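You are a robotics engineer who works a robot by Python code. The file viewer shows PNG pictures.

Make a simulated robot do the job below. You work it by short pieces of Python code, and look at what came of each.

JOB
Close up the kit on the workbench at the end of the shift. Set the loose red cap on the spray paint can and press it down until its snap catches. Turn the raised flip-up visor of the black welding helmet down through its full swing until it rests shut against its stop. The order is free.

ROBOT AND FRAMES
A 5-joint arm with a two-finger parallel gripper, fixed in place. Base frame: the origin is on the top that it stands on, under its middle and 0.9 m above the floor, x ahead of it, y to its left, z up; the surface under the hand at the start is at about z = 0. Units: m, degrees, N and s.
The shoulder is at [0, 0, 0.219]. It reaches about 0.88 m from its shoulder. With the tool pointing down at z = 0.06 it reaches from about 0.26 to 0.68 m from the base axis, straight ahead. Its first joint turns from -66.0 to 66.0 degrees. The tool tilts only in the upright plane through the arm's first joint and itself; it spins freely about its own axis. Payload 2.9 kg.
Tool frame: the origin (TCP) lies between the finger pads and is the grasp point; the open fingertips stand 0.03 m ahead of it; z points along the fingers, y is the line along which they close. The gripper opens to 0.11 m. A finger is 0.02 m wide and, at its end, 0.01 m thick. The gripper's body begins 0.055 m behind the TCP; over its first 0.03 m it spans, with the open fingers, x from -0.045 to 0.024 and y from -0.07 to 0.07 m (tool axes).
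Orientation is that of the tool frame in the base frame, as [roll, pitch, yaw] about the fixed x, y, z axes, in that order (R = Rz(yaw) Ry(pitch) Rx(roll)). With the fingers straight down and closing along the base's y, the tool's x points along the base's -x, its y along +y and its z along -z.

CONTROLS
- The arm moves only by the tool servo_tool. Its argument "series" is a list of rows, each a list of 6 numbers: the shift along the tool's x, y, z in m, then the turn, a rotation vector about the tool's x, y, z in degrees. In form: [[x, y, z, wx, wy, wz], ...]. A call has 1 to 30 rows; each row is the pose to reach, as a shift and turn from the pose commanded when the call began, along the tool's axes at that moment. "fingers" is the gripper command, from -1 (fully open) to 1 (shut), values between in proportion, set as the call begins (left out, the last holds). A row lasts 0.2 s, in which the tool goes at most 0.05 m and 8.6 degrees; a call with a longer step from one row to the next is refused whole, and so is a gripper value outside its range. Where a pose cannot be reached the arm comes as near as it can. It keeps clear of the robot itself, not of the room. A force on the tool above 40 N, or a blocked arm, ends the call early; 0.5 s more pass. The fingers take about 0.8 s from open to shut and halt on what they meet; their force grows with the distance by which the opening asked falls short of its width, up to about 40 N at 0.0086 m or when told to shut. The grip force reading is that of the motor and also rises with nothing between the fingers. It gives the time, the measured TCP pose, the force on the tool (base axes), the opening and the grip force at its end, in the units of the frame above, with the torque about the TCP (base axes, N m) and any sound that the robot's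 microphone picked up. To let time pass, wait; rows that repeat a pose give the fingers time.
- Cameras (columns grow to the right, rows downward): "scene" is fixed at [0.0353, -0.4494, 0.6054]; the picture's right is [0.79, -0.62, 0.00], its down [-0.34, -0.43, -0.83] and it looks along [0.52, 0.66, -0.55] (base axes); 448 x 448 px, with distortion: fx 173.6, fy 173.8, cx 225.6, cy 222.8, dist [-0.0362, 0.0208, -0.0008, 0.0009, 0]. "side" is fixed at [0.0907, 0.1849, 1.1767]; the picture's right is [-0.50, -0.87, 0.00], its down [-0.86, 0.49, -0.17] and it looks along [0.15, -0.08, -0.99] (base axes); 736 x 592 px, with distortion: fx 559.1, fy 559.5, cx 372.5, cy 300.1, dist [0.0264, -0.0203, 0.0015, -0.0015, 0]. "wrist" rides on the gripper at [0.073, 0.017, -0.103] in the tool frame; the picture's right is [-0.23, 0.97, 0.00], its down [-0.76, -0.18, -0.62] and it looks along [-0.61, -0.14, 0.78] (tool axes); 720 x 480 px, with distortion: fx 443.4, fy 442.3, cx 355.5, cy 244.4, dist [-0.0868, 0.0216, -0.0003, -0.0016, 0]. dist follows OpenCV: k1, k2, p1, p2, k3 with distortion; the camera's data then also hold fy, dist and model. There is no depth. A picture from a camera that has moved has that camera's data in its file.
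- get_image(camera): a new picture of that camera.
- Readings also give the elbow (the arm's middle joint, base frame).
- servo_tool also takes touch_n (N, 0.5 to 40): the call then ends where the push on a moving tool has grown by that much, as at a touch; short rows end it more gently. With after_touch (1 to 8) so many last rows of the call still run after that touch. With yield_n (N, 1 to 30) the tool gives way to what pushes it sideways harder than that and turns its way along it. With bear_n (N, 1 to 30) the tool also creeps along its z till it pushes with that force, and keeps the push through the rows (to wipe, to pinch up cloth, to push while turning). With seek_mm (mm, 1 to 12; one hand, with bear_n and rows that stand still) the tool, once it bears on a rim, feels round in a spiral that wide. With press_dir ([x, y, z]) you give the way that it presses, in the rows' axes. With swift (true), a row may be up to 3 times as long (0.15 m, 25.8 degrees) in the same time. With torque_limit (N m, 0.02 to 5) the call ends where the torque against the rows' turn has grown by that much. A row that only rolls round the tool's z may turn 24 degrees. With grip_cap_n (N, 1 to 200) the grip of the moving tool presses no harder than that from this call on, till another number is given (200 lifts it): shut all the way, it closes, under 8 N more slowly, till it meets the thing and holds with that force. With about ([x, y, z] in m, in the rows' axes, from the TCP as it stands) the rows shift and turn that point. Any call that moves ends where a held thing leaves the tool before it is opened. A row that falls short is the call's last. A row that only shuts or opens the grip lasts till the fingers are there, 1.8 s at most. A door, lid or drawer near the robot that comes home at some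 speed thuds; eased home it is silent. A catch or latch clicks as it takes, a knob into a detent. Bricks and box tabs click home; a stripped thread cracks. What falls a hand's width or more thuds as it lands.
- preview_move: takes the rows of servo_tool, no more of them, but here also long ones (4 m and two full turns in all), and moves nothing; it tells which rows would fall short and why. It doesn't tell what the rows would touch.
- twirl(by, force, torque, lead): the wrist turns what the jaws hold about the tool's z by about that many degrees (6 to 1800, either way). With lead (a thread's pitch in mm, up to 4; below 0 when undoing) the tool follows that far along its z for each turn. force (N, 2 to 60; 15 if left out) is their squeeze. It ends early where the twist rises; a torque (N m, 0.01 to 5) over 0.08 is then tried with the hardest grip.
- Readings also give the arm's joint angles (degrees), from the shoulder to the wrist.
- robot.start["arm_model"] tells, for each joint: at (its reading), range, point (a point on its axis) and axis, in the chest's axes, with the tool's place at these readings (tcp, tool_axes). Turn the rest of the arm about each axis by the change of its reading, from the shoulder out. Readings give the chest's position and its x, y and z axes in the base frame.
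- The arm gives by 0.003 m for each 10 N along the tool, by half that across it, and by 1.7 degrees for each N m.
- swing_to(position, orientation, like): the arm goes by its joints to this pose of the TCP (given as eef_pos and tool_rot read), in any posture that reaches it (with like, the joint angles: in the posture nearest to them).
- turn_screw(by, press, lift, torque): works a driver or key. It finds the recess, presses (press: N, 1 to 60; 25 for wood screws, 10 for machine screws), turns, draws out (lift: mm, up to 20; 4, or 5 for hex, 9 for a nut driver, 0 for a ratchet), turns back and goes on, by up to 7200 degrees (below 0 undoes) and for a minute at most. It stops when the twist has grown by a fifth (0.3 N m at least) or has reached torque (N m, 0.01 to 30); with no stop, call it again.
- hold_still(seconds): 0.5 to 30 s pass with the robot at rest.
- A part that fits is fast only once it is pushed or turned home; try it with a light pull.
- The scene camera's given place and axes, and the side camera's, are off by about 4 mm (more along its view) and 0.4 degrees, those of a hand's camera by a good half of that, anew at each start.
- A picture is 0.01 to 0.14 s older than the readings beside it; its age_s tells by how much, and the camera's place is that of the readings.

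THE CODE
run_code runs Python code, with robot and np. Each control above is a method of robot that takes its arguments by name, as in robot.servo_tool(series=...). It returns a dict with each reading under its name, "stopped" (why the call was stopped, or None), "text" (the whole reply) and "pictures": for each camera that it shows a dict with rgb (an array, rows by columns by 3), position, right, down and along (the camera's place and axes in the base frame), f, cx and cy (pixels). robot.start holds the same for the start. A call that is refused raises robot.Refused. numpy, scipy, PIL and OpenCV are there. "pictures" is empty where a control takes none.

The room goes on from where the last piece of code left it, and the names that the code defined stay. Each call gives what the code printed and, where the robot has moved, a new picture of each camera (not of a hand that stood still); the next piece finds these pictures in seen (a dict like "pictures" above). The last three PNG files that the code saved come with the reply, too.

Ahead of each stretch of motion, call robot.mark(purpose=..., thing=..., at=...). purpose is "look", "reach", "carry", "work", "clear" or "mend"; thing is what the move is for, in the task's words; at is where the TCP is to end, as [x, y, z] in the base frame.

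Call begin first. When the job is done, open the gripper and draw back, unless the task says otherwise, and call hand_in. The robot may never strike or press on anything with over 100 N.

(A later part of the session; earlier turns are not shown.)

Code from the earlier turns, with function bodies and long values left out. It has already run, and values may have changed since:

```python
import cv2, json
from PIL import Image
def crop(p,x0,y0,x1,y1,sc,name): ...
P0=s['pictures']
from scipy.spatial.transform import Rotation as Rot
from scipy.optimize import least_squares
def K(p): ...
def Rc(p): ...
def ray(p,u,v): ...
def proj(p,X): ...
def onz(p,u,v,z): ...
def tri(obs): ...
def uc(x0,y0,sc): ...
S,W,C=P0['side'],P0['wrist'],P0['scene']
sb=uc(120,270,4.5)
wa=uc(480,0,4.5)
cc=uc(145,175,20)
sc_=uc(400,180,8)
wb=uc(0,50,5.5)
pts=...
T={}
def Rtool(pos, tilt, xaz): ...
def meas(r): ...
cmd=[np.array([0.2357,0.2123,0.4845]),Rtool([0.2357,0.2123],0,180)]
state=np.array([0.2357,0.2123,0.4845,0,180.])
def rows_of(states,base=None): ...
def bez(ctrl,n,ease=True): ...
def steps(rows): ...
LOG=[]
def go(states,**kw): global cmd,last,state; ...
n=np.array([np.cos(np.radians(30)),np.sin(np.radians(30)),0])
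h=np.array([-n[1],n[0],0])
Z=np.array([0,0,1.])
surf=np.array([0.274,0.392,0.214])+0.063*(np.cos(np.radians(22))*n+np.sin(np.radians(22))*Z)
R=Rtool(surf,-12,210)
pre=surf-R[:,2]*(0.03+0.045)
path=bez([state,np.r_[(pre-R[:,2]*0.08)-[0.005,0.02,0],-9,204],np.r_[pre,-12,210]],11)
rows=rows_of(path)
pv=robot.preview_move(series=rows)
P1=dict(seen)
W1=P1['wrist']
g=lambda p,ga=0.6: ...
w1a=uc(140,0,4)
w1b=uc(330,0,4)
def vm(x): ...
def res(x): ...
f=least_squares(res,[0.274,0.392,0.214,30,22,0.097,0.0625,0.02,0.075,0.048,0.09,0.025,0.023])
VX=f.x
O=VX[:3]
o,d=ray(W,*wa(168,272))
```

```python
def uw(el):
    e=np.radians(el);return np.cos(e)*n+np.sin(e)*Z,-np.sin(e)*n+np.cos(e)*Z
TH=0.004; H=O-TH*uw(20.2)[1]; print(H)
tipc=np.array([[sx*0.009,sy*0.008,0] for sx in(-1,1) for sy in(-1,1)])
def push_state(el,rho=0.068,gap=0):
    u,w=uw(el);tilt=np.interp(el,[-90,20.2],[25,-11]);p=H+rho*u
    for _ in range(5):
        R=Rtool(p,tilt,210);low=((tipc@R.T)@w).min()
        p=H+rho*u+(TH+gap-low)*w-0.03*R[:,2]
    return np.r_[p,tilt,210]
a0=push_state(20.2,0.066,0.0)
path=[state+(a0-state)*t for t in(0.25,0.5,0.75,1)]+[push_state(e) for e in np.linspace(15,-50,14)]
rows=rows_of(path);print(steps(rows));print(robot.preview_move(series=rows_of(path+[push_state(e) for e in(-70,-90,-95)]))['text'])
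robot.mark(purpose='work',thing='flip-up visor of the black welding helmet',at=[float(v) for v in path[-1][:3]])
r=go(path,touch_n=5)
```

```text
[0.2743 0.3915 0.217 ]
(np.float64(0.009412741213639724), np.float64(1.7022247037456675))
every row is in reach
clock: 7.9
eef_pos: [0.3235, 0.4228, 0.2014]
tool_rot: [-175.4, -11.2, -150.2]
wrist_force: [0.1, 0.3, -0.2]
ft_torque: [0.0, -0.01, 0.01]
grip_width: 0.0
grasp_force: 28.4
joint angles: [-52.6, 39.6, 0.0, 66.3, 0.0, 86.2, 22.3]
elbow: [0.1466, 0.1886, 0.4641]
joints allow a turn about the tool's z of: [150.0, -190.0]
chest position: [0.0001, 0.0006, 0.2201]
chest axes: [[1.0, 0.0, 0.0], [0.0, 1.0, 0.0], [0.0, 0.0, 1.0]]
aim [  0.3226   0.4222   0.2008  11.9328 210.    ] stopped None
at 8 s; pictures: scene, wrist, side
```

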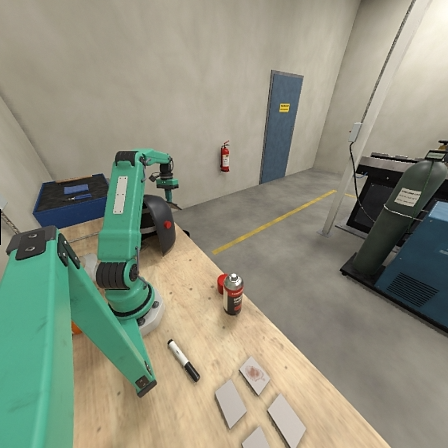

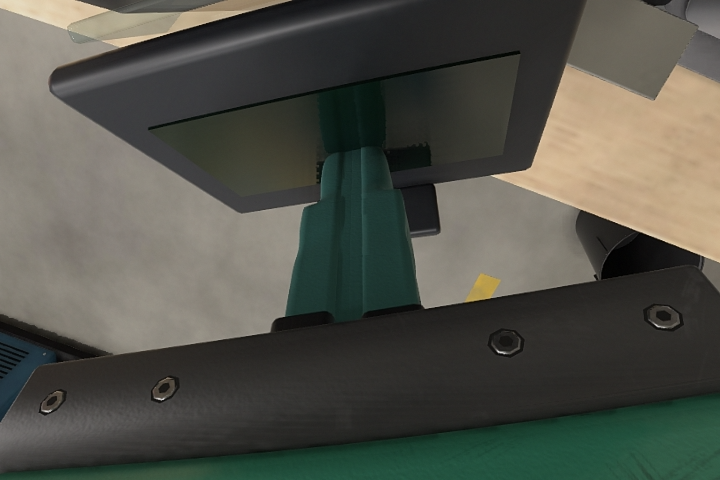

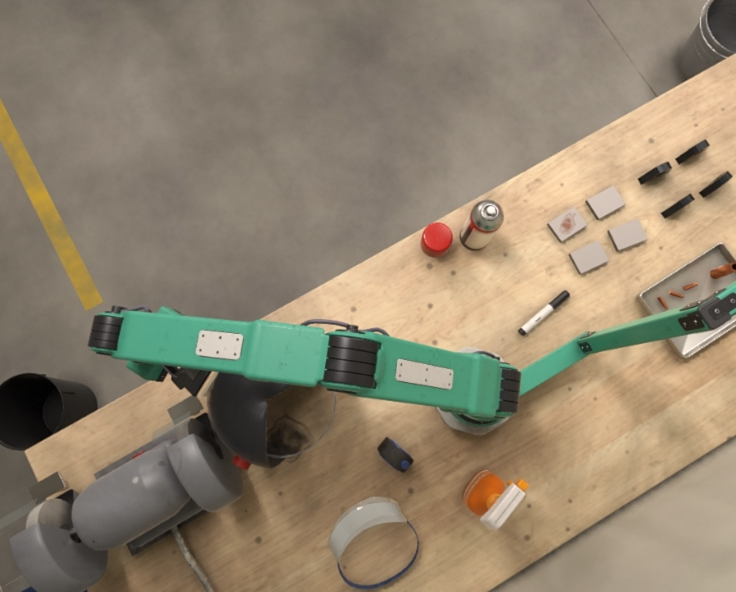

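```python
P2=dict(seen);W2=P2['wrist']
crop(g(W2),30,0,270,230,4,'a.png');crop(g(W2),380,0,620,250,4,'b.png');crop(P2['scene'],130,160,200,260,10,'c.png')
ob={'glass hr':(149,129.5),'glass tr':(241,196.5),'glass tl':(503,154),'glass hl':(520,54),'frame tr':(240,213),'frame tl':(532,168.5),'frame hr':(48,90)}
def fitv(Wp,ob,el0):
    def res(y):
        x=VX.copy();x[:3]=y[:3];x[4]=y[3];m=vm(x);return np.concatenate([proj(Wp,m[k])[0]-ob[k] for k in ob])
    f=least_squares(res,np.r_[O,el0]);return f
f=fitv(W2,ob,-50);print(f.x,f.fun.round(1),(f.x[:3]-O)@n,(f.x[:3]-O)@h)
u0,w0=uw(20.2);u1,w1=uw(f.x[3])
ab=np.linalg.lstsq(np.column_stack([u1-u0,w1-w0]),f.x[:3]-O,rcond=None)[0];print('O rel hinge',ab,'H',O-ab[0]*u0-ab[1]*w0)
X,r_=tri([(W,*wa(168,272)),(W2,68,36)]);print(X,r_,(X-O)@n,(X-O)@h)
```

```text
[  0.2786   0.3956   0.2153 -47.1699] [-2.3 -2.9 -0.4 -1.5  0.1 -1.7  1.3 -5.6 -1.4  2.8 -1.8  2.8  3.2  7.1] 0.007159543667034145 0.001409812259346773
O rel hinge [0.0032 0.0074] H [0.2727 0.3906 0.2127]
[0.2967 0.3386 0.2044] [ 0.1  0.5  0.1 -0.1] -0.005686535274981295 -0.05709750423163011
at 8 s; pictures: a.png, b.png, c.png
```

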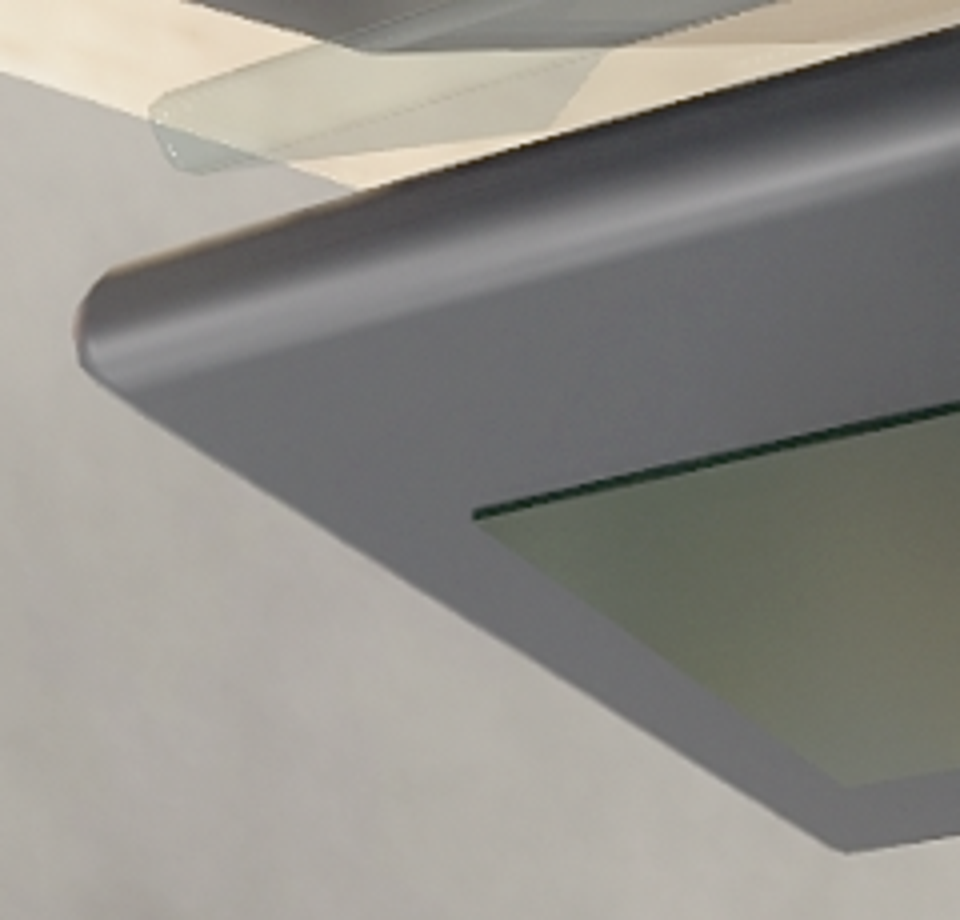

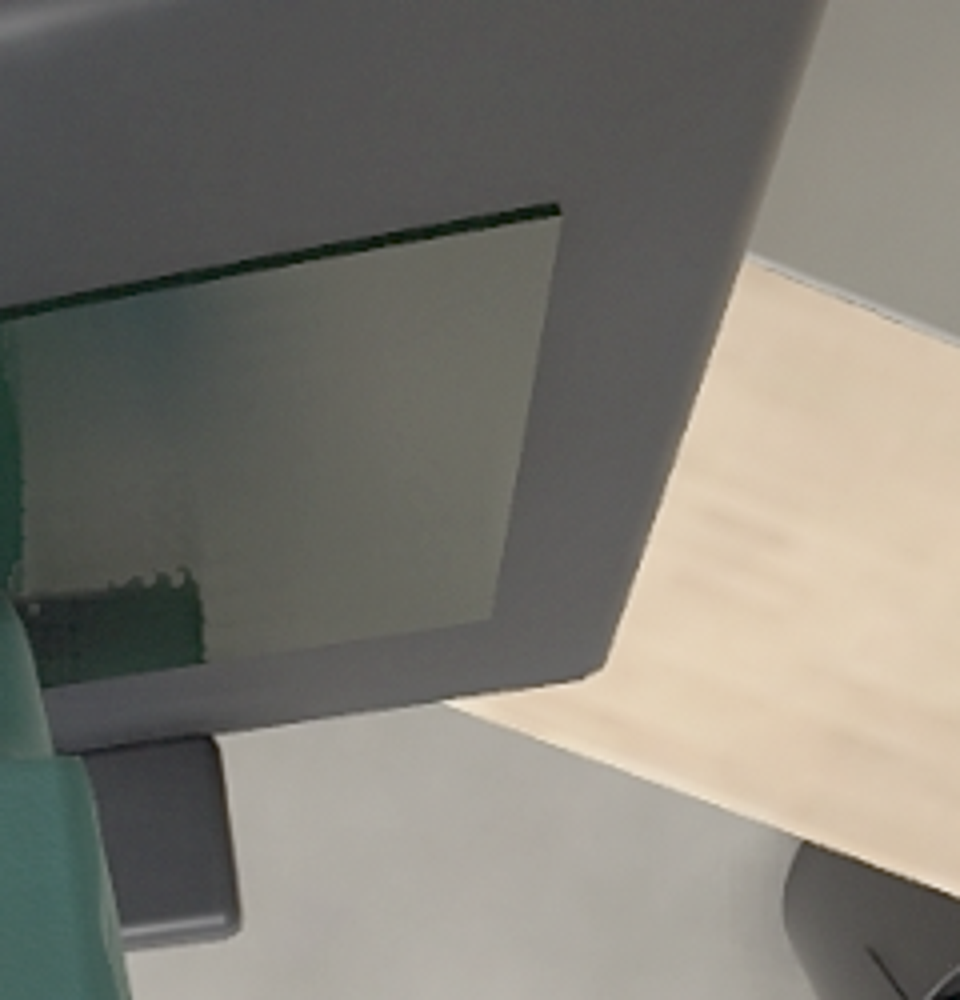

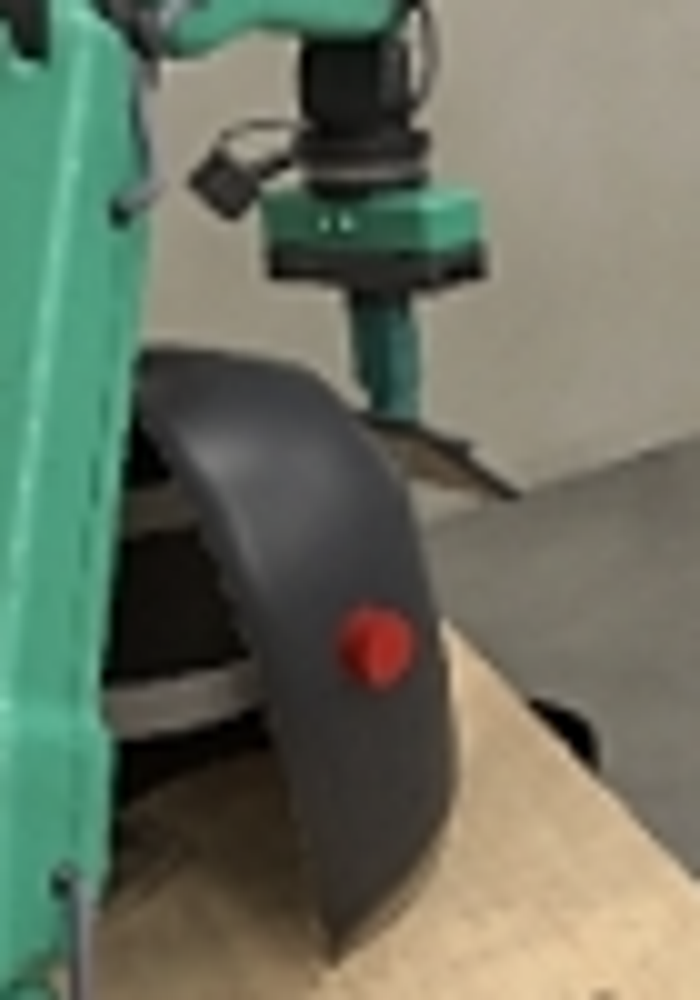

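```python
w2a=uc(30,0,4);w2b=uc(380,0,4)
ob2={'glass hr':w2a(472,521),'glass tr':w2a(847,789),'glass tl':w2b(492,618),'glass hl':w2b(562,215)}
def gm(x,el):
    Hh=x[:3];ps=np.radians(x[3]);g0,g1,gw,t=x[4:8];el=np.radians(el)
    n=np.array([np.cos(ps),np.sin(ps),0]);h=np.array([-n[1],n[0],0]);u=np.cos(el)*n+np.sin(el)*Z;w=-np.sin(el)*n+np.cos(el)*Z;O=Hh+t*w
    return {'glass hr':O+g0*u-gw*h,'glass tr':O+g1*u-gw*h,'glass tl':O+g1*u+gw*h,'glass hl':O+g0*u+gw*h}
def res(x):
    m=gm(x,x[8]);m2=gm(x,x[9])
    return np.concatenate([(proj(p,m[k])[0]-[u,v])*(0.5 if p is S else 1) for k in m for p,u,v in pts[k]]+[proj(W2,m2[k])[0]-ob2[k] for k in m2])
f=least_squares(res,np.r_[H,30,0.02,0.075,0.049,0.005,20,-48]);print(f.x,f.fun.round(1));GX=f.x
print('shut outer face n rel O',(GX[:3]-O)@n+GX[7])
for uv in[(150,105),(180,176),(550,125)]:
    o,d=ray(W2,*w2a(*uv));X=o+d*((-0.057-(o-O)@h)/(d@h));print((X-O)@n,X[2])
```

```text
[  0.2716   0.3907   0.2106  29.9145   0.0247   0.081    0.0503   0.0091
  18.3404 -47.4353] [ 0.1 -0.3 -0.4  0.1  0.4 -0.2 -0.4 -0.6 -1.   0.5  1.2 -0.3 -1.2 -0.
 -0.   0.3  1.7 -0.5 -0.1  0.3  0.7 -0.4 -0.1  0.  -0.7 -0.3 -0.9  0.5
 -0.6  0.1]
shut outer face n rel O 0.0077995569701780065
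-0.00802311919518078 0.20335134498569962
-0.003675200356196094 0.20338890794730208
-0.004072123945287273 0.15474050065053643
at 8 s; pictures: none, as the robot has not moved
```

```python
H=np.array([0.2722,0.3906,0.2118]);TH=0.008
els=[-52,-57,-62,-67,-72,-76.5,-80.5,-83.5,-85.5,-87,-88,-89,-90,-90.8,-91.6,-92.4,-93.2,-94]
path=[push_state(e,rho=np.interp(e,[-90,-50],[0.068,0.066])) for e in els]
rows=rows_of(path);print(steps(rows),rows[0])
robot.mark(purpose='work',thing='flip-up visor of the black welding helmet',at=[float(v) for v in push_state(-90)[:3]])
r=go(path,touch_n=2)
print(push_state(-90))
```

```text
(np.float64(0.005362985736829999), np.float64(1.6452264701781898)) [0.0008685003006501868, 0.0006191007425500218, 0.0031182508883327163, 0.2659723714592783, 0.5971281911038995, -0.049021122071510145]
clock: 11.9
eef_pos: [0.2903, 0.4091, 0.1702]
tool_rot: [-169.9, -23.0, -150.0]
wrist_force: [0.1, 0.1, 0.1]
ft_torque: [0.03, -0.03, 0.0]
grip_width: 0.0
grasp_force: 28.6
joint angles: [-54.5, 43.9, 0.0, 66.4, 0.0, 94.6, 22.5]
elbow: [0.1505, 0.2102, 0.4452]
joints allow a turn about the tool's z of: [150.0, -190.0]
chest position: [0.0001, 0.0006, 0.2201]
chest axes: [[1.0, 0.0, 0.0], [0.0, 1.0, 0.0], [0.0, 0.0, 1.0]]
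heard: thud
aim [  0.2901   0.407    0.17    25.     210.    ] stopped None
[  0.2942   0.4093   0.171   25.     210.    ]
at 12 s; pictures: scene, wrist, side
```

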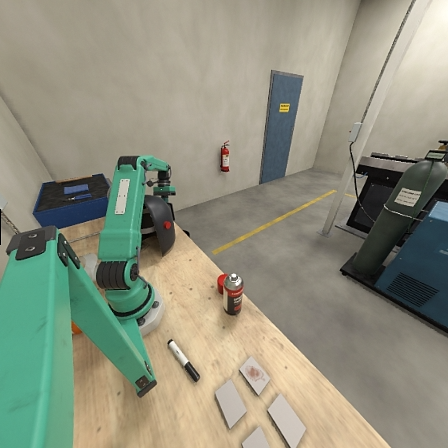

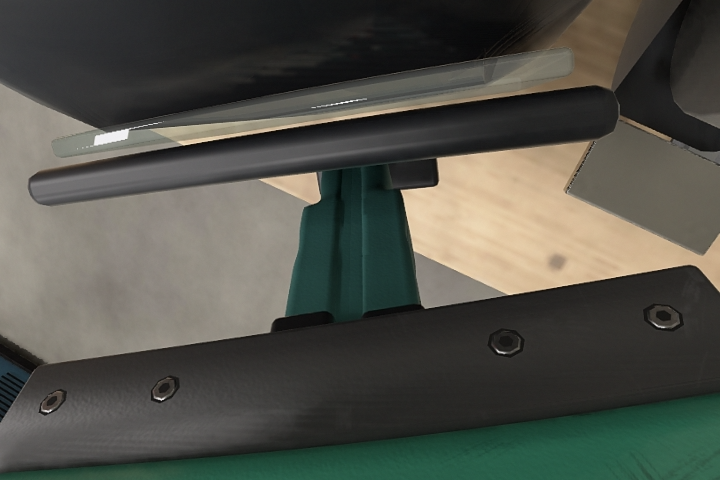

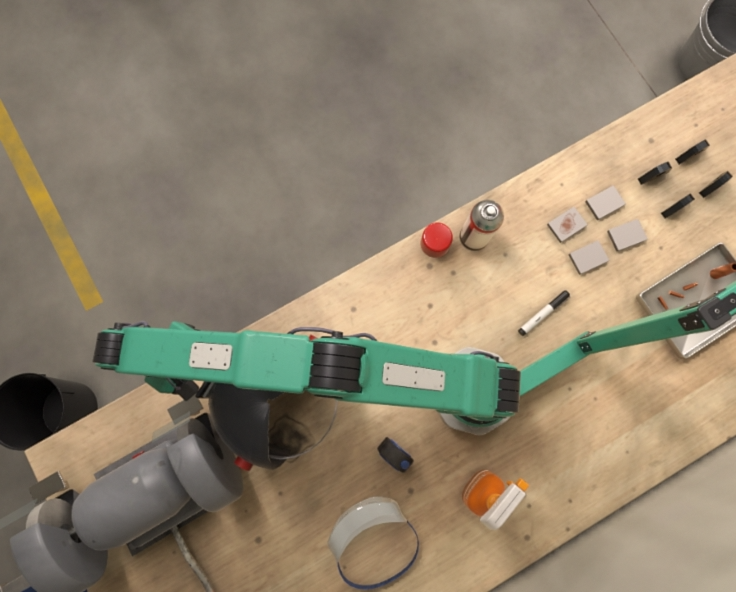

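```python
P3=dict(seen);W3=P3['wrist']
print({k:v for k,v in W3.items() if k!='rgb'})
a=np.hstack([P2['side']['rgb'][370:490,190:350],P3['side']['rgb'][370:490,190:350]]);crop(a,0,0,320,120,4,'a.png')
a=np.hstack([P2['scene']['rgb'][180:265,130:190],P3['scene']['rgb'][180:265,130:190]]);crop(a,0,0,120,85,10,'b.png')
def redc(p,x0,y0,x1,y1):
    a=p['rgb'][y0:y1,x0:x1].astype(float);m=np.clip((a[...,0]/(a[...,1]+a[...,2]+10)-0.75)*3,0,1);yy,xx=np.mgrid[y0:y1,x0:x1];return (m*xx).sum()/m.sum(),(m*yy).sum()/m.sum()
for P in(P0,P1,P2,P3):print(redc(P['side'],228,450,258,476),redc(P['scene'],160,217,174,233))
im=cv2.resize(g(W3),None,fx=1.8,fy=1.8,interpolation=cv2.INTER_CUBIC)
for el,col in((-90,(255,0,0)),(-85,(0,0,255))):
    u,w=uw(el);x=VX.copy();x[:3]=H+0.0035*u+0.0075*w;x[4]=el
    for k,X in vm(x).items():
        q=(proj(W3,X)[0]+.5)*1.8-.5;cv2.circle(im,tuple(int(round(v)) for v in q),3,col,-1)
Image.fromarray(im).save('c.png')
for uv in[(52,140),(57,158),(570,48),(574,73)]:
    X=onz(W3,*uv,0.2034);print((X-O)@n,(X-O)@h)
```

```text
{'position': array([0.2477, 0.4227, 0.2884]), 'right': array([-0.3546,  0.9021, -0.2457]), 'down': array([0.8589, 0.4182, 0.2957]), 'along': array([ 0.3695, -0.1061, -0.9231]), 'f': 443.4, 'cx': 355.5, 'cy': 244.4, 'fy': 442.3, 'dist': array([-0.0868,  0.0216, -0.0003, -0.0016,  0.    ]), 'model': 'radial', 'age_s': 0.052}
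(np.float64(240.53015171020442), np.float64(462.4508287089618)) (np.float64(167.1600978693944), np.float64(224.31440700064735))
(np.float64(240.61689616477466), np.float64(462.51853164575715)) (np.float64(167.15393396616065), np.float64(224.31672122780168))
(np.float64(240.63036530251577), np.float64(462.5174271730087)) (np.float64(167.14699248530812), np.float64(224.30534033006273))
(np.float64(242.54425591092334), np.float64(463.6144012799378)) (np.float64(166.77269242997014), np.float64(224.6525784762511))
-0.013268233592568013 -0.057326088973287094
-0.008870740746587454 -0.05741391665754119
-0.013235018646348158 0.05728488489839124
-0.009094715451720256 0.05776319656585256
at 12 s; pictures: a.png, b.png, c.png
```

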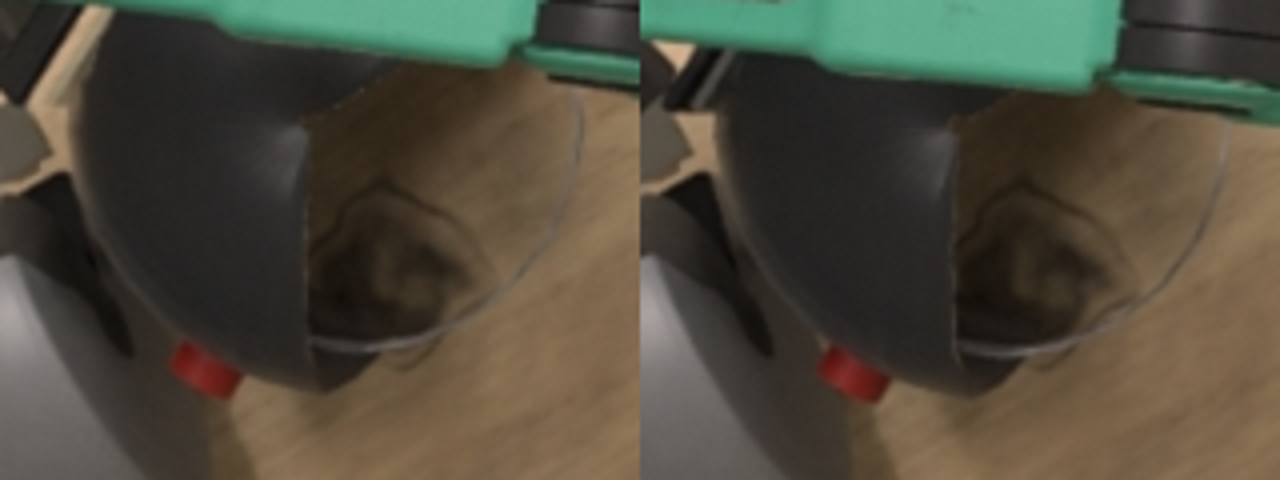

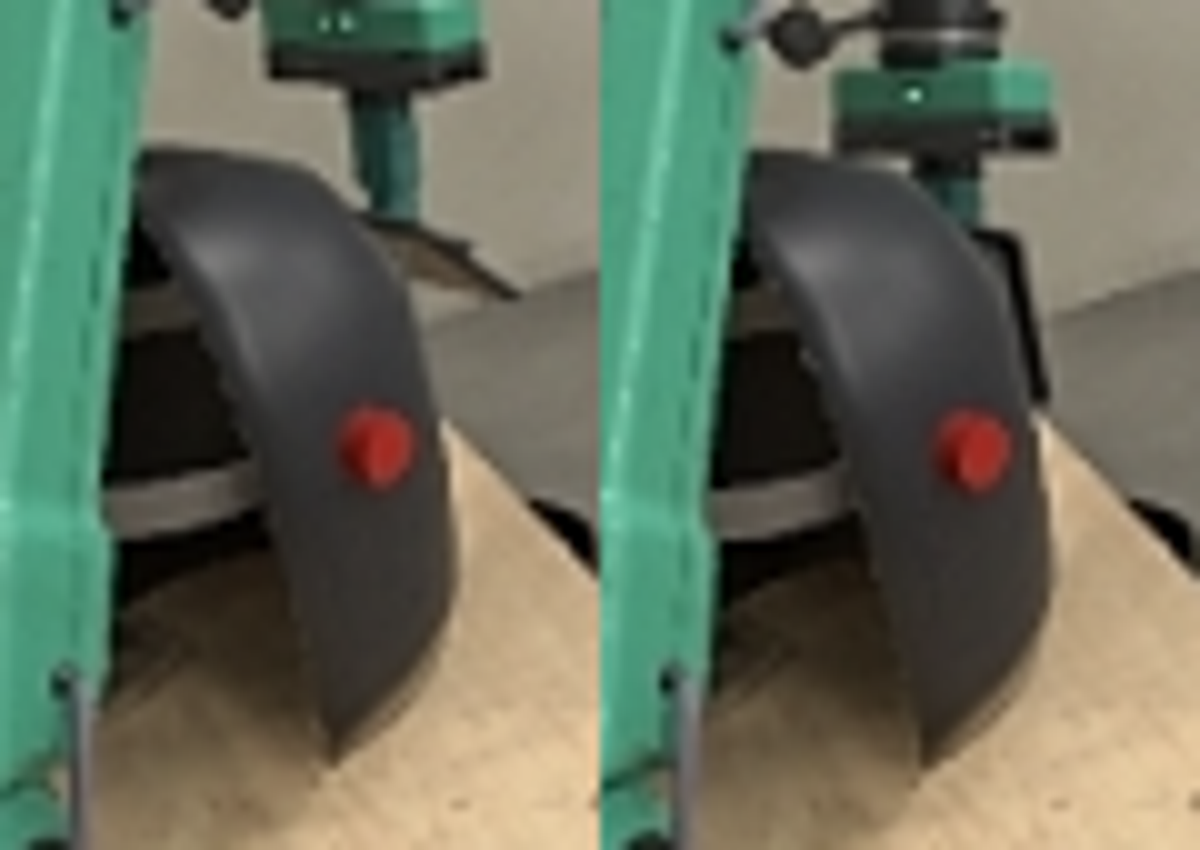

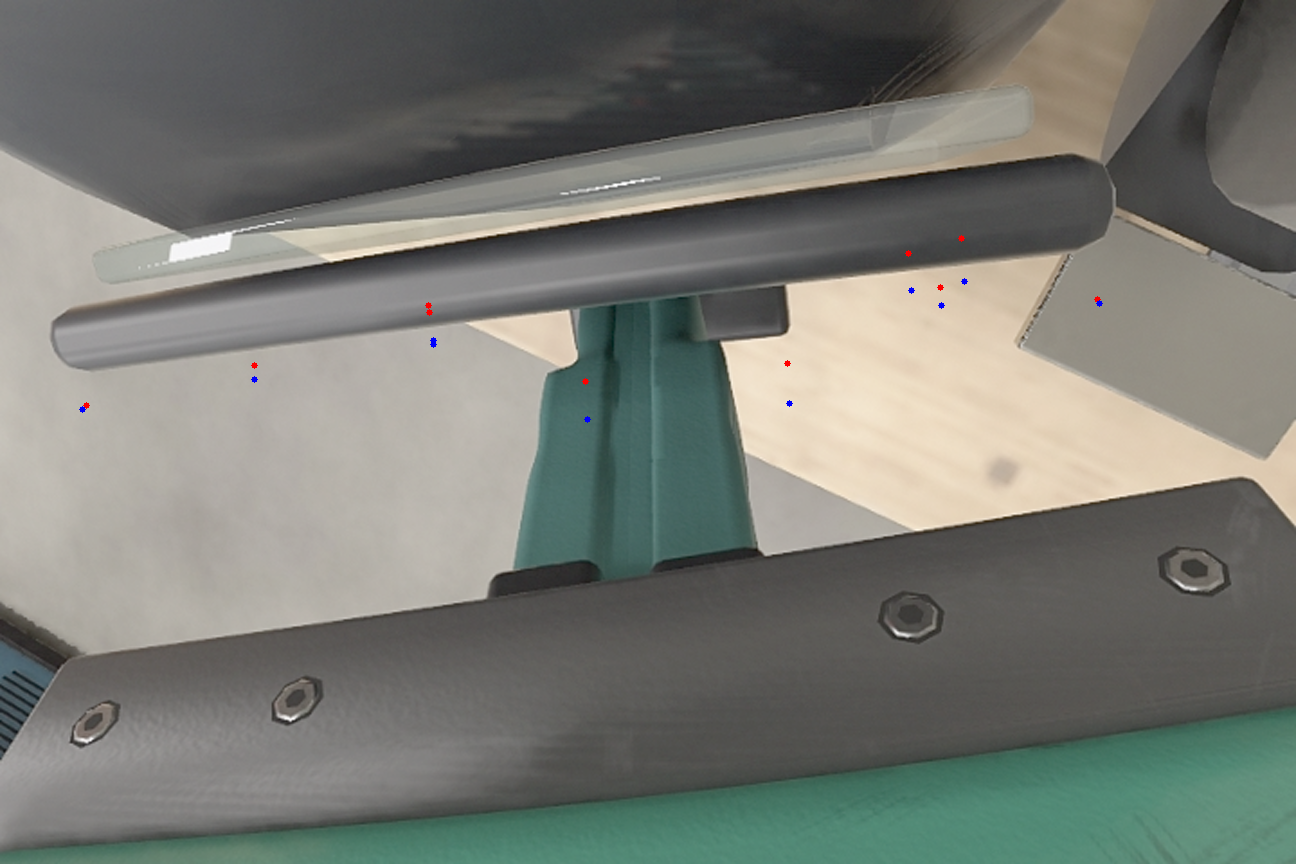

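```python
def overlay(p,box,sc,polys,name,ga=1):
    x0,y0,x1,y1=box;im=np.array(Image.fromarray(g(p,ga)).crop(box).resize((int((x1-x0)*sc),int((y1-y0)*sc)),Image.BICUBIC))
    for X,col in polys:
        q=(proj(p,X)-[x0,y0]+.5)*sc-.5;cv2.polylines(im,[np.round(q*16).astype(np.int32)],True,col,1,cv2.LINE_AA,4)
    Image.fromarray(im).save(name);return im
def rect(p0,R0,x0,x1,y0,y1,z): return np.array([[x0,y0,z],[x1,y0,z],[x1,y1,z],[x0,y1,z]])@R0.T+p0
def circ(c,r,z,N=72): t=np.linspace(0,2*np.pi,N,endpoint=False);return np.c_[c[0]+r*np.cos(t),c[1]+r*np.sin(t),np.full(N,z)]
p0=np.array([0.2357,0.2123,0.4845]);R0=Rtool(p0,0,180)
pl=lambda p0,R0:[(rect(p0,R0,-.045,.024,-.07,.07,-.055),(255,0,0)),(rect(p0,R0,-.045,.024,-.07,.07,-.085),(255,255,0)),(rect(p0,R0,-.045,.024,-.07,.07,-.13),(0,0,255)),(rect(p0,R0,-.01,.01,-.055,.055,.03),(255,0,255))]
overlay(C,(100,70,185,175),9,pl(p0,R0),'a.png',0.7)
p1,R1=meas(LOG[1]);overlay(P2['scene'],(135,150,195,215),14,pl(p1,R1),'b.png',0.7)
overlay(S,(215,220,330,380),6,pl(p0,R0),'c.png',0.7)
```

```text
at 12 s; pictures: a.png, b.png, c.png
```

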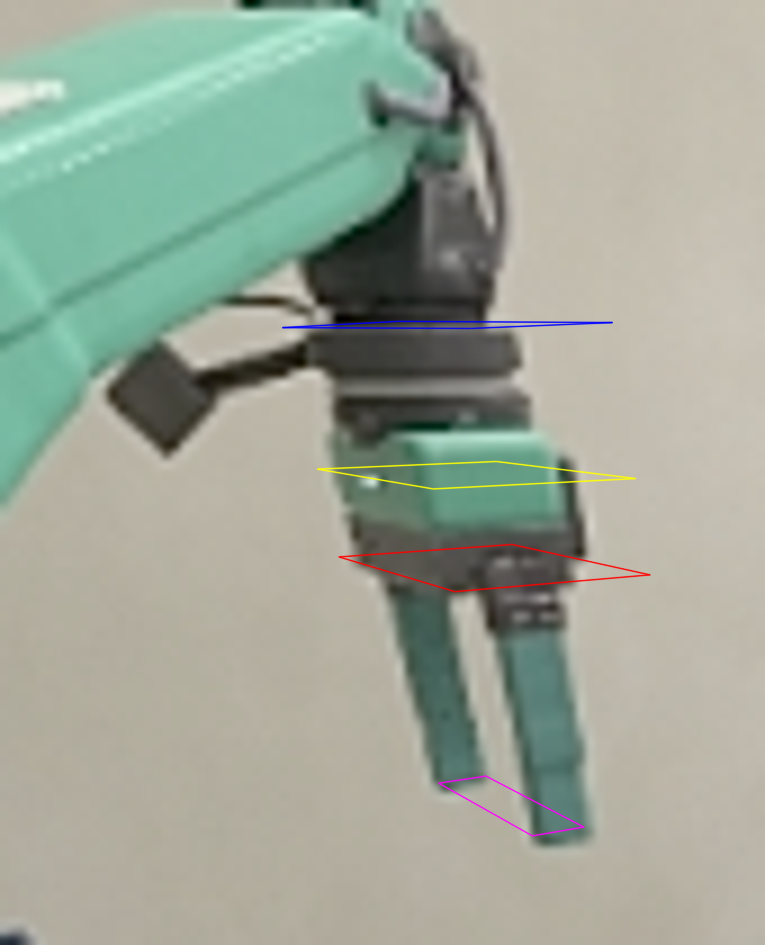

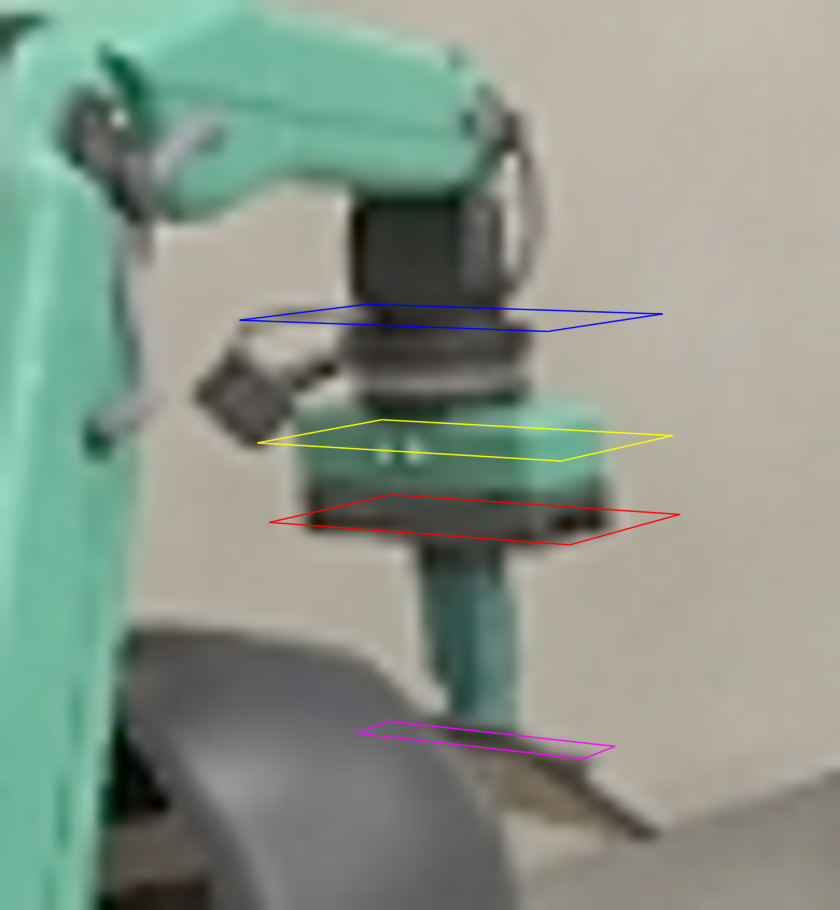

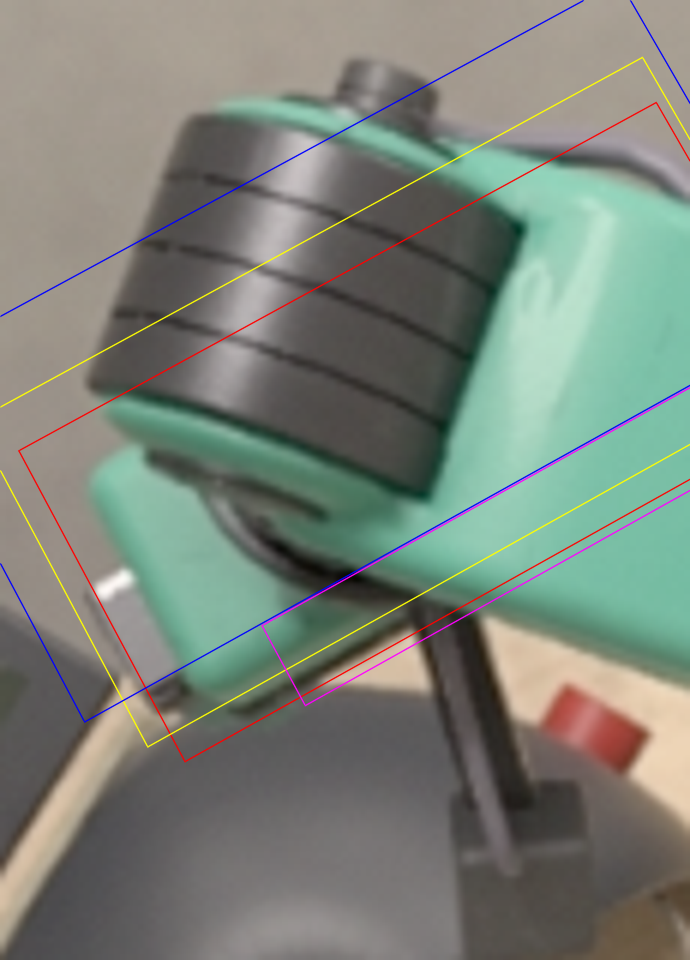

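```python
cap=T['cap top'][:2];can=T['nozzle'][:2]
xaz=np.degrees(np.arctan2(*(cap-can)[::-1]));print(xaz,np.linalg.norm(cap-can))
XAZ=72.
ex=np.array([np.cos(np.radians(XAZ)),np.sin(np.radians(XAZ))])
out=np.r_[state[:3]+0.05*n+0.055*Z-0.012*h,14,203]
p1_=bez([state,np.r_[state[:3]+0.03*n+0.018*Z,21,210],out],5)
end=np.r_[cap+0.025*ex,0.27,0,XAZ]
p2_=bez([out,[0.40,0.36,0.32,3,180],[0.35,0.06,0.33,0,110],end],23,ease=False)
print(steps(rows_of(list(p1_)+list(p2_))));print(robot.preview_move(series=rows_of(list(p1_)+list(p2_)))['text'])
rr=np.array([[0]*6]+rows_of(list(p1_)+list(p2_)));Rr=Rot.from_rotvec(rr[:,3:],degrees=True)
print(np.degrees((Rr[:-1].inv()*Rr[1:]).magnitude()).round(1));print(p2_[::3])
assert steps(rows_of(list(p1_)+list(p2_)))[1]<8.5
robot.mark(purpose='clear',thing='flip-up visor of the black welding helmet',at=[float(v) for v in out[:3]])
r=go(p1_);P4=r['pictures']
assert not r['stopped']
robot.mark(purpose='reach',thing='loose red cap',at=[float(v) for v in end[:3]])
r=go(p2_,fingers=-1)
if 'wrist' in P4: Image.fromarray(g(P4['wrist'])).save('a.png')
```

```text
71.1758168917811 0.08922484818711199
(np.float64(0.024568720683518112), np.float64(5.867729859234914))
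every row is in reach
[1.3 2.9 4.  3.7 2.  5.4 5.7 5.8 5.9 5.9 5.9 5.8 5.8 5.8 5.8 5.8 5.8 5.8
 5.8 5.8 5.8 5.8 5.8 5.8 5.8 5.8 5.8 5.8]
[[  0.3496   0.4072   0.242   12.0057 198.0862]
 [  0.3648   0.3493   0.276    7.7791 181.4774]
 [  0.3678   0.2839   0.2947   5.0828 164.2456]
 [  0.3644   0.2163   0.3044   3.2119 146.964 ]
 [  0.3572   0.1481   0.3075   1.8749 129.7008]
 [  0.3471   0.0801   0.3046   0.9332 112.4424]
 [  0.3348   0.013    0.2955   0.3204  95.1543]
 [  0.3205  -0.0517   0.2783   0.0222  77.7994]]
clock: 13.4
eef_pos: [0.3396, 0.422, 0.2241]
tool_rot: [-173.4, -12.5, -157.0]
wrist_force: [-0.1, 0.7, -0.8]
ft_torque: [0.0, -0.02, 0.03]
grip_width: 0.0
grasp_force: 28.0
joint angles: [-51.1, 42.4, 0.0, 57.7, 0.0, 94.1, 27.4]
elbow: [0.1591, 0.1987, 0.4501]
joints allow a turn about the tool's z of: [140.0, -200.0]
chest position: [0.0001, 0.0006, 0.2201]
chest axes: [[1.0, 0.0, 0.0], [0.0, 1.0, 0.0], [0.0, 0.0, 1.0]]
aim [  0.3394   0.4216   0.225   14.     203.    ] stopped None
clock: 18.4
eef_pos: [0.3156, -0.0709, 0.268]
tool_rot: [-179.9, 0.0, 71.9]
wrist_force: [-0.6, -0.5, -0.6]
ft_torque: [0.0, -0.01, -0.05]
grip_width: 0.1101
grasp_force: 0.1
joint angles: [12.7, -5.7, 0.0, 116.0, 0.0, 69.8, 95.2]
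elbow: [-0.0053, 0.0032, 0.5612]
joints allow a turn about the tool's z of: [70.0, -260.0]
chest position: [0.0001, 0.0006, 0.2201]
chest axes: [[1.0, 0.0, 0.0], [0.0, 1.0, 0.0], [0.0, 0.0, 1.0]]
aim [ 0.3153 -0.0723  0.27    0.     72.    ] stopped None
at 18 s; pictures: scene, wrist, side
```

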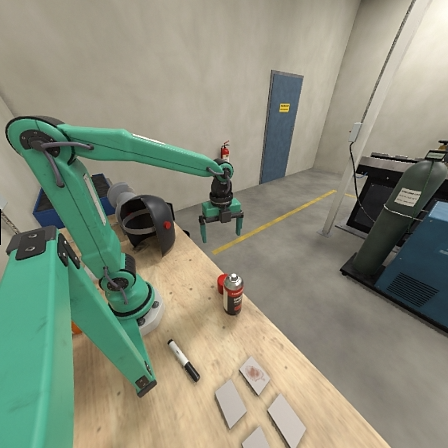

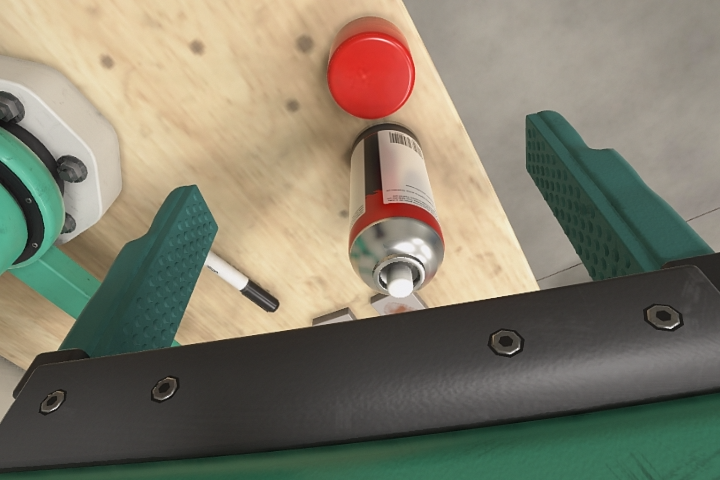

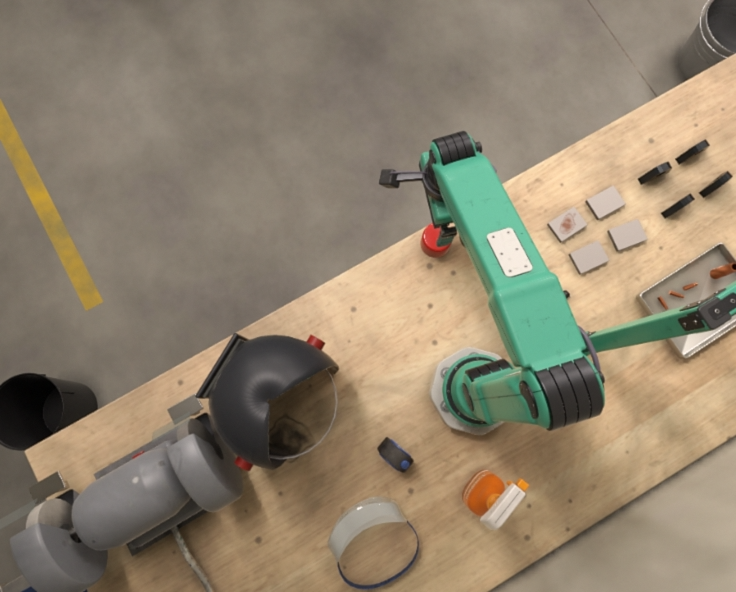

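```python
P5=dict(seen);W5=P5['wrist']
print({k:v for k,v in W5.items() if k!='rgb'})
q=robot.get_image(camera='wrist');print(q['text']);W5b=q['pictures']['wrist'];print({k:v for k,v in W5b.items() if k!='rgb'})
crop(W5,280,0,440,150,7,'a.png');crop(W5,320,110,470,310,6,'b.png');crop(g(P5['side']),180,320,280,420,9,'c.png')
```

```text
{'position': array([ 0.354 , -0.0071,  0.3699]), 'right': array([ 0.8564, -0.5163, -0.0032]), 'down': array([-0.4021, -0.6708,  0.6231]), 'along': array([-0.3239, -0.5324, -0.7822]), 'f': 443.4, 'cx': 355.5, 'cy': 244.4, 'fy': 442.3, 'dist': array([-0.0868,  0.0216, -0.0003, -0.0016,  0.    ]), 'model': 'radial', 'age_s': 0.05}
taken
{'position': array([ 0.354 , -0.0071,  0.3699]), 'right': array([ 0.8564, -0.5163, -0.0032]), 'down': array([-0.4021, -0.6708,  0.6231]), 'along': array([-0.3239, -0.5324, -0.7822]), 'f': 443.4, 'cx': 355.5, 'cy': 244.4, 'fy': 442.3, 'dist': array([-0.0868,  0.0216, -0.0003, -0.0016,  0.    ]), 'model': 'radial', 'age_s': 0.05}
at 18 s; pictures: a.png, b.png, c.png
```

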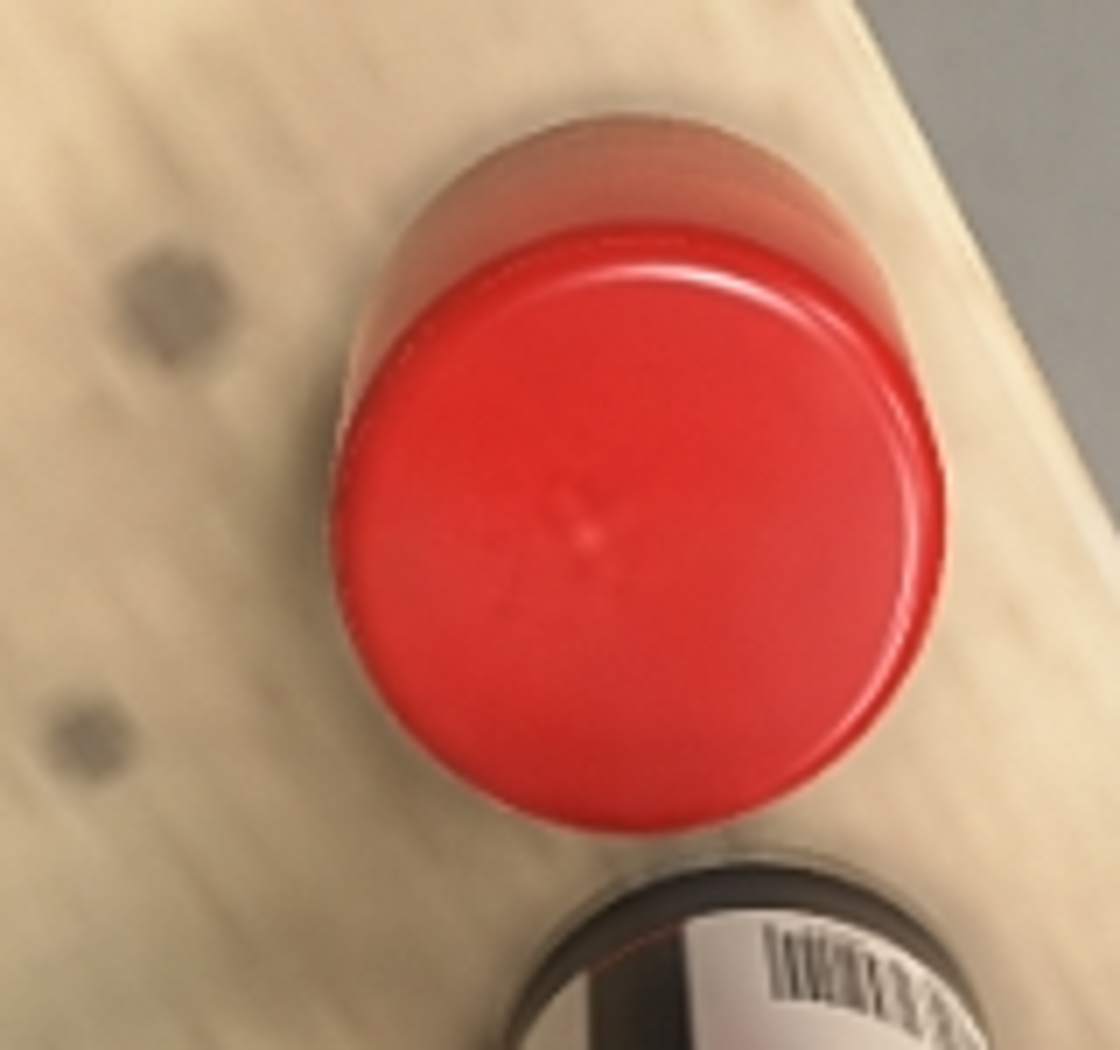

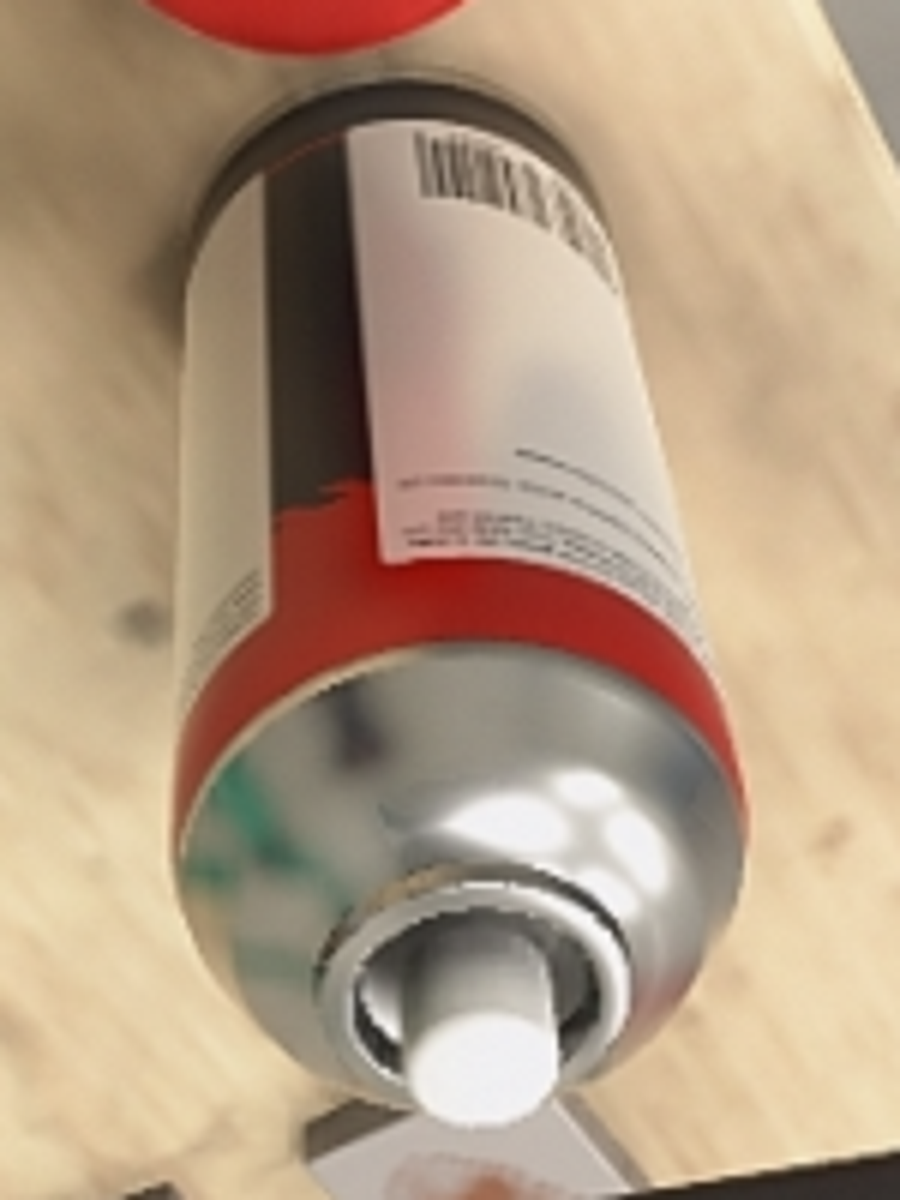

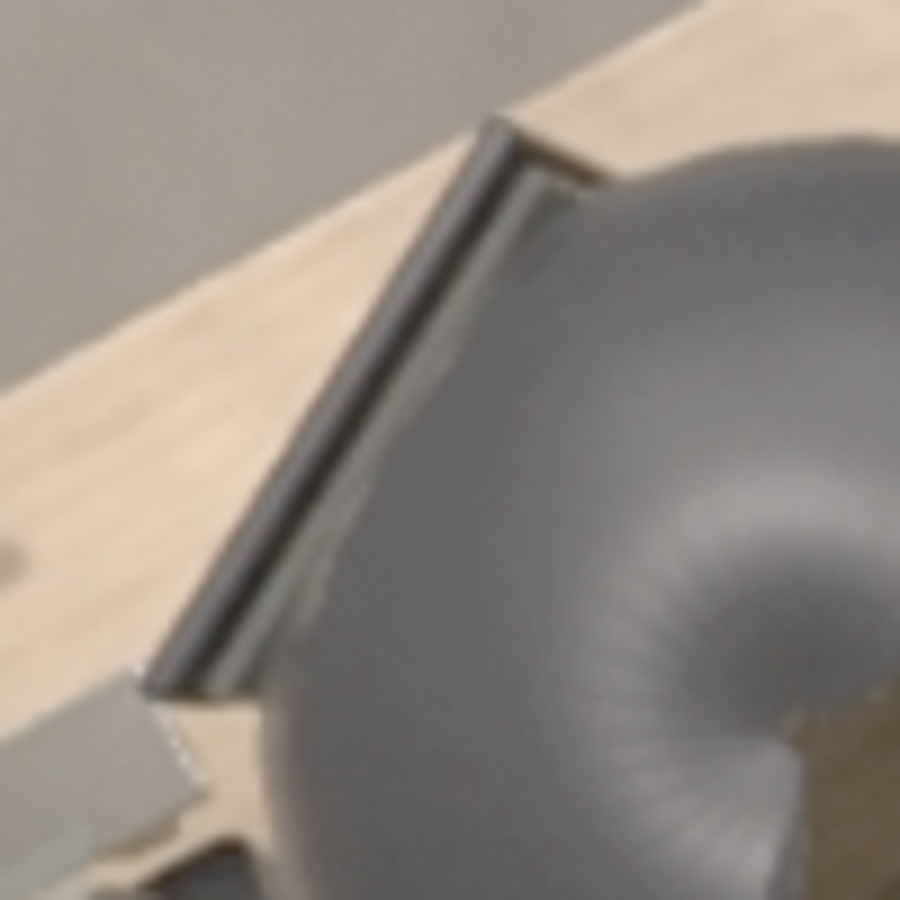

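```python
a5=uc(280,0,7);b5=uc(320,110,6);cb=uc(205,260,15)
def adj(p,e):
    R=Rc(p).T;R2=R@Rot.from_rotvec(np.radians(e[3:])).as_matrix();q=dict(p);q['position']=p['position']+R@e[:3]*1e-3;q['right'],q['down'],q['along']=R2.T;return q
kind=lambda p:{480:0,592:1,448:2}[p['rgb'].shape[0]]
circs={
'cb':[(W5,[a5(*x) for x in[(630,113),(500,145),(400,255),(760,143),(865,258)]]),(W,[wb(*x) for x in[(780,157),(850,178),(910,230),(946,315),(735,168)]]),(S,[sc_(*x) for x in[(285,620),(200,580),(167,505)]])],
'ct':[(W5,[a5(*x) for x in[(640,222),(480,272),(370,395),(332,530),(375,685),(480,790),(630,836),(780,795),(895,680),(946,510),(905,365),(800,262)]]),(W,[wb(*x) for x in[(605,325),(632,398),(702,462),(780,485),(845,462),(690,228),(630,260)]]),(S,[sc_(*x) for x in[(300,338),(423,460),(215,372),(390,375)]])],
'sh':[(W5,[b5(*x) for x in[(470,641),(350,662),(250,728),(190,820),(580,657),(680,722),(738,820)]]),(W,[wb(*x) for x in[(60,365),(150,388),(230,450),(283,540),(270,610)]]),(S,[sc_(*x) for x in[(700,408),(620,375),(577,285),(780,385),(830,285)]]),(C,[cb(*x) for x in[(430,457),(330,425),(530,420)]])],
'bs':[(W5,[b5(*x) for x in[(400,78),(300,103),(220,175),(500,97),(580,160)]]),(W,[wb(*x) for x in[(420,128),(500,155),(565,225),(590,300)]])],
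}
tp={
'k1':pts['knot1']+[(W5,*a5(175,305))],
'k2':pts['knot2']+[(W5,*b5(143,620))],
'k3':[(W5,*a5(90,741)),(S,*sc_(427,743)),(C,*cb(67,574))],
'l1':[(W5,*b5(385,565)),(W,*wb(320,478))],'l2':[(W5,*b5(272,612)),(W,*wb(282,417))],'l3':[(W5,*b5(347,130)),(W,*wb(560,280))],'l4':[(W5,*b5(262,175)),(W,*wb(530,230))],
'g1':pts['glass hr'],'g3':pts['glass tl'],
}
noz=[(W5,*b5(483,1070)),(S,*sc_(727,237)),(C,*cb(433,228))]
def cres(p,uv,c,r,z):
    out=[]
    for u,v in uv:
        X=onz(p,u,v,z);out.append((np.linalg.norm(X[:2]-c)-r)*p['f']/np.linalg.norm(X-p['position']))
    return out
def BA():
    x0=np.r_[np.zeros(18),cap,0.032,0.031,0.05,can,0.031,0.14,0.003,0.178,0.0,np.concatenate([tri(o)[0] for o in tp.values()])]
    def res(x):
        E=x[:18].reshape(3,6);A=lambda p:adj(p,E[kind(p)]);c1=x[18:20];rb,rt,ht=x[20:23];c2=x[23:25];r2,hs,hb,hn,z0=x[25:30];X=x[30:].reshape(-1,3);o=[]
        for k,(c,r,z) in {'cb':(c1,rb,z0),'ct':(c1,rt,ht),'sh':(c2,r2,hs),'bs':(c2,r2,hb)}.items():
            for p,uv in circs[k]:o+=cres(A(p),uv,c,r,z)
        for (k,ob),Xi in zip(tp.items(),X):
            for p,u,v in ob:o+=list(proj(A(p),Xi)[0]-[u,v])
            if k[0]=='k':o.append((Xi[2]-z0)*5000)
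        for p,u,v in noz:o+=list(proj(A(p),np.r_[c2,hn])[0]-[u,v])
        o=list(np.array(o)/0.5)
        o+=list((E/np.array([[1.5]*3+[.2]*3,[3]*3+[.3]*3,[3]*3+[.3]*3])).ravel())+[z0/0.001]
        return np.array(o)
    f=least_squares(res,x0,loss='soft_l1',x_scale='jac');sd=np.sqrt(np.diag(np.linalg.inv(f.jac.T@f.jac)))
    print(f.x[:18].reshape(3,6).round(2));print('cap',f.x[18:23],'can',f.x[23:30]);print('sd',sd[18:30]*1e3,'rms',f.fun.std(),abs(f.fun).max());return f
F=BA()
```

```text
[[-0.81 -1.26 -0.18 -0.19 -0.05 -0.02]
 [ 0.79 -0.6  -1.96 -0.02  0.07  0.11]
 [ 0.91 -2.46  0.67  0.17  0.05 -0.06]]
cap [ 0.3091 -0.0993  0.032   0.0315  0.0472] can [ 0.2789 -0.1807  0.0308  0.1449  0.0016  0.1764 -0.0001]
sd [0.6009 0.5452 0.4404 0.1981 1.5777 0.7952 0.7654 0.2682 1.2376 1.6934
 1.1702 0.9513] rms 0.6828657968957622 2.91010306192456
at 18 s; pictures: none, as the robot has not moved
```

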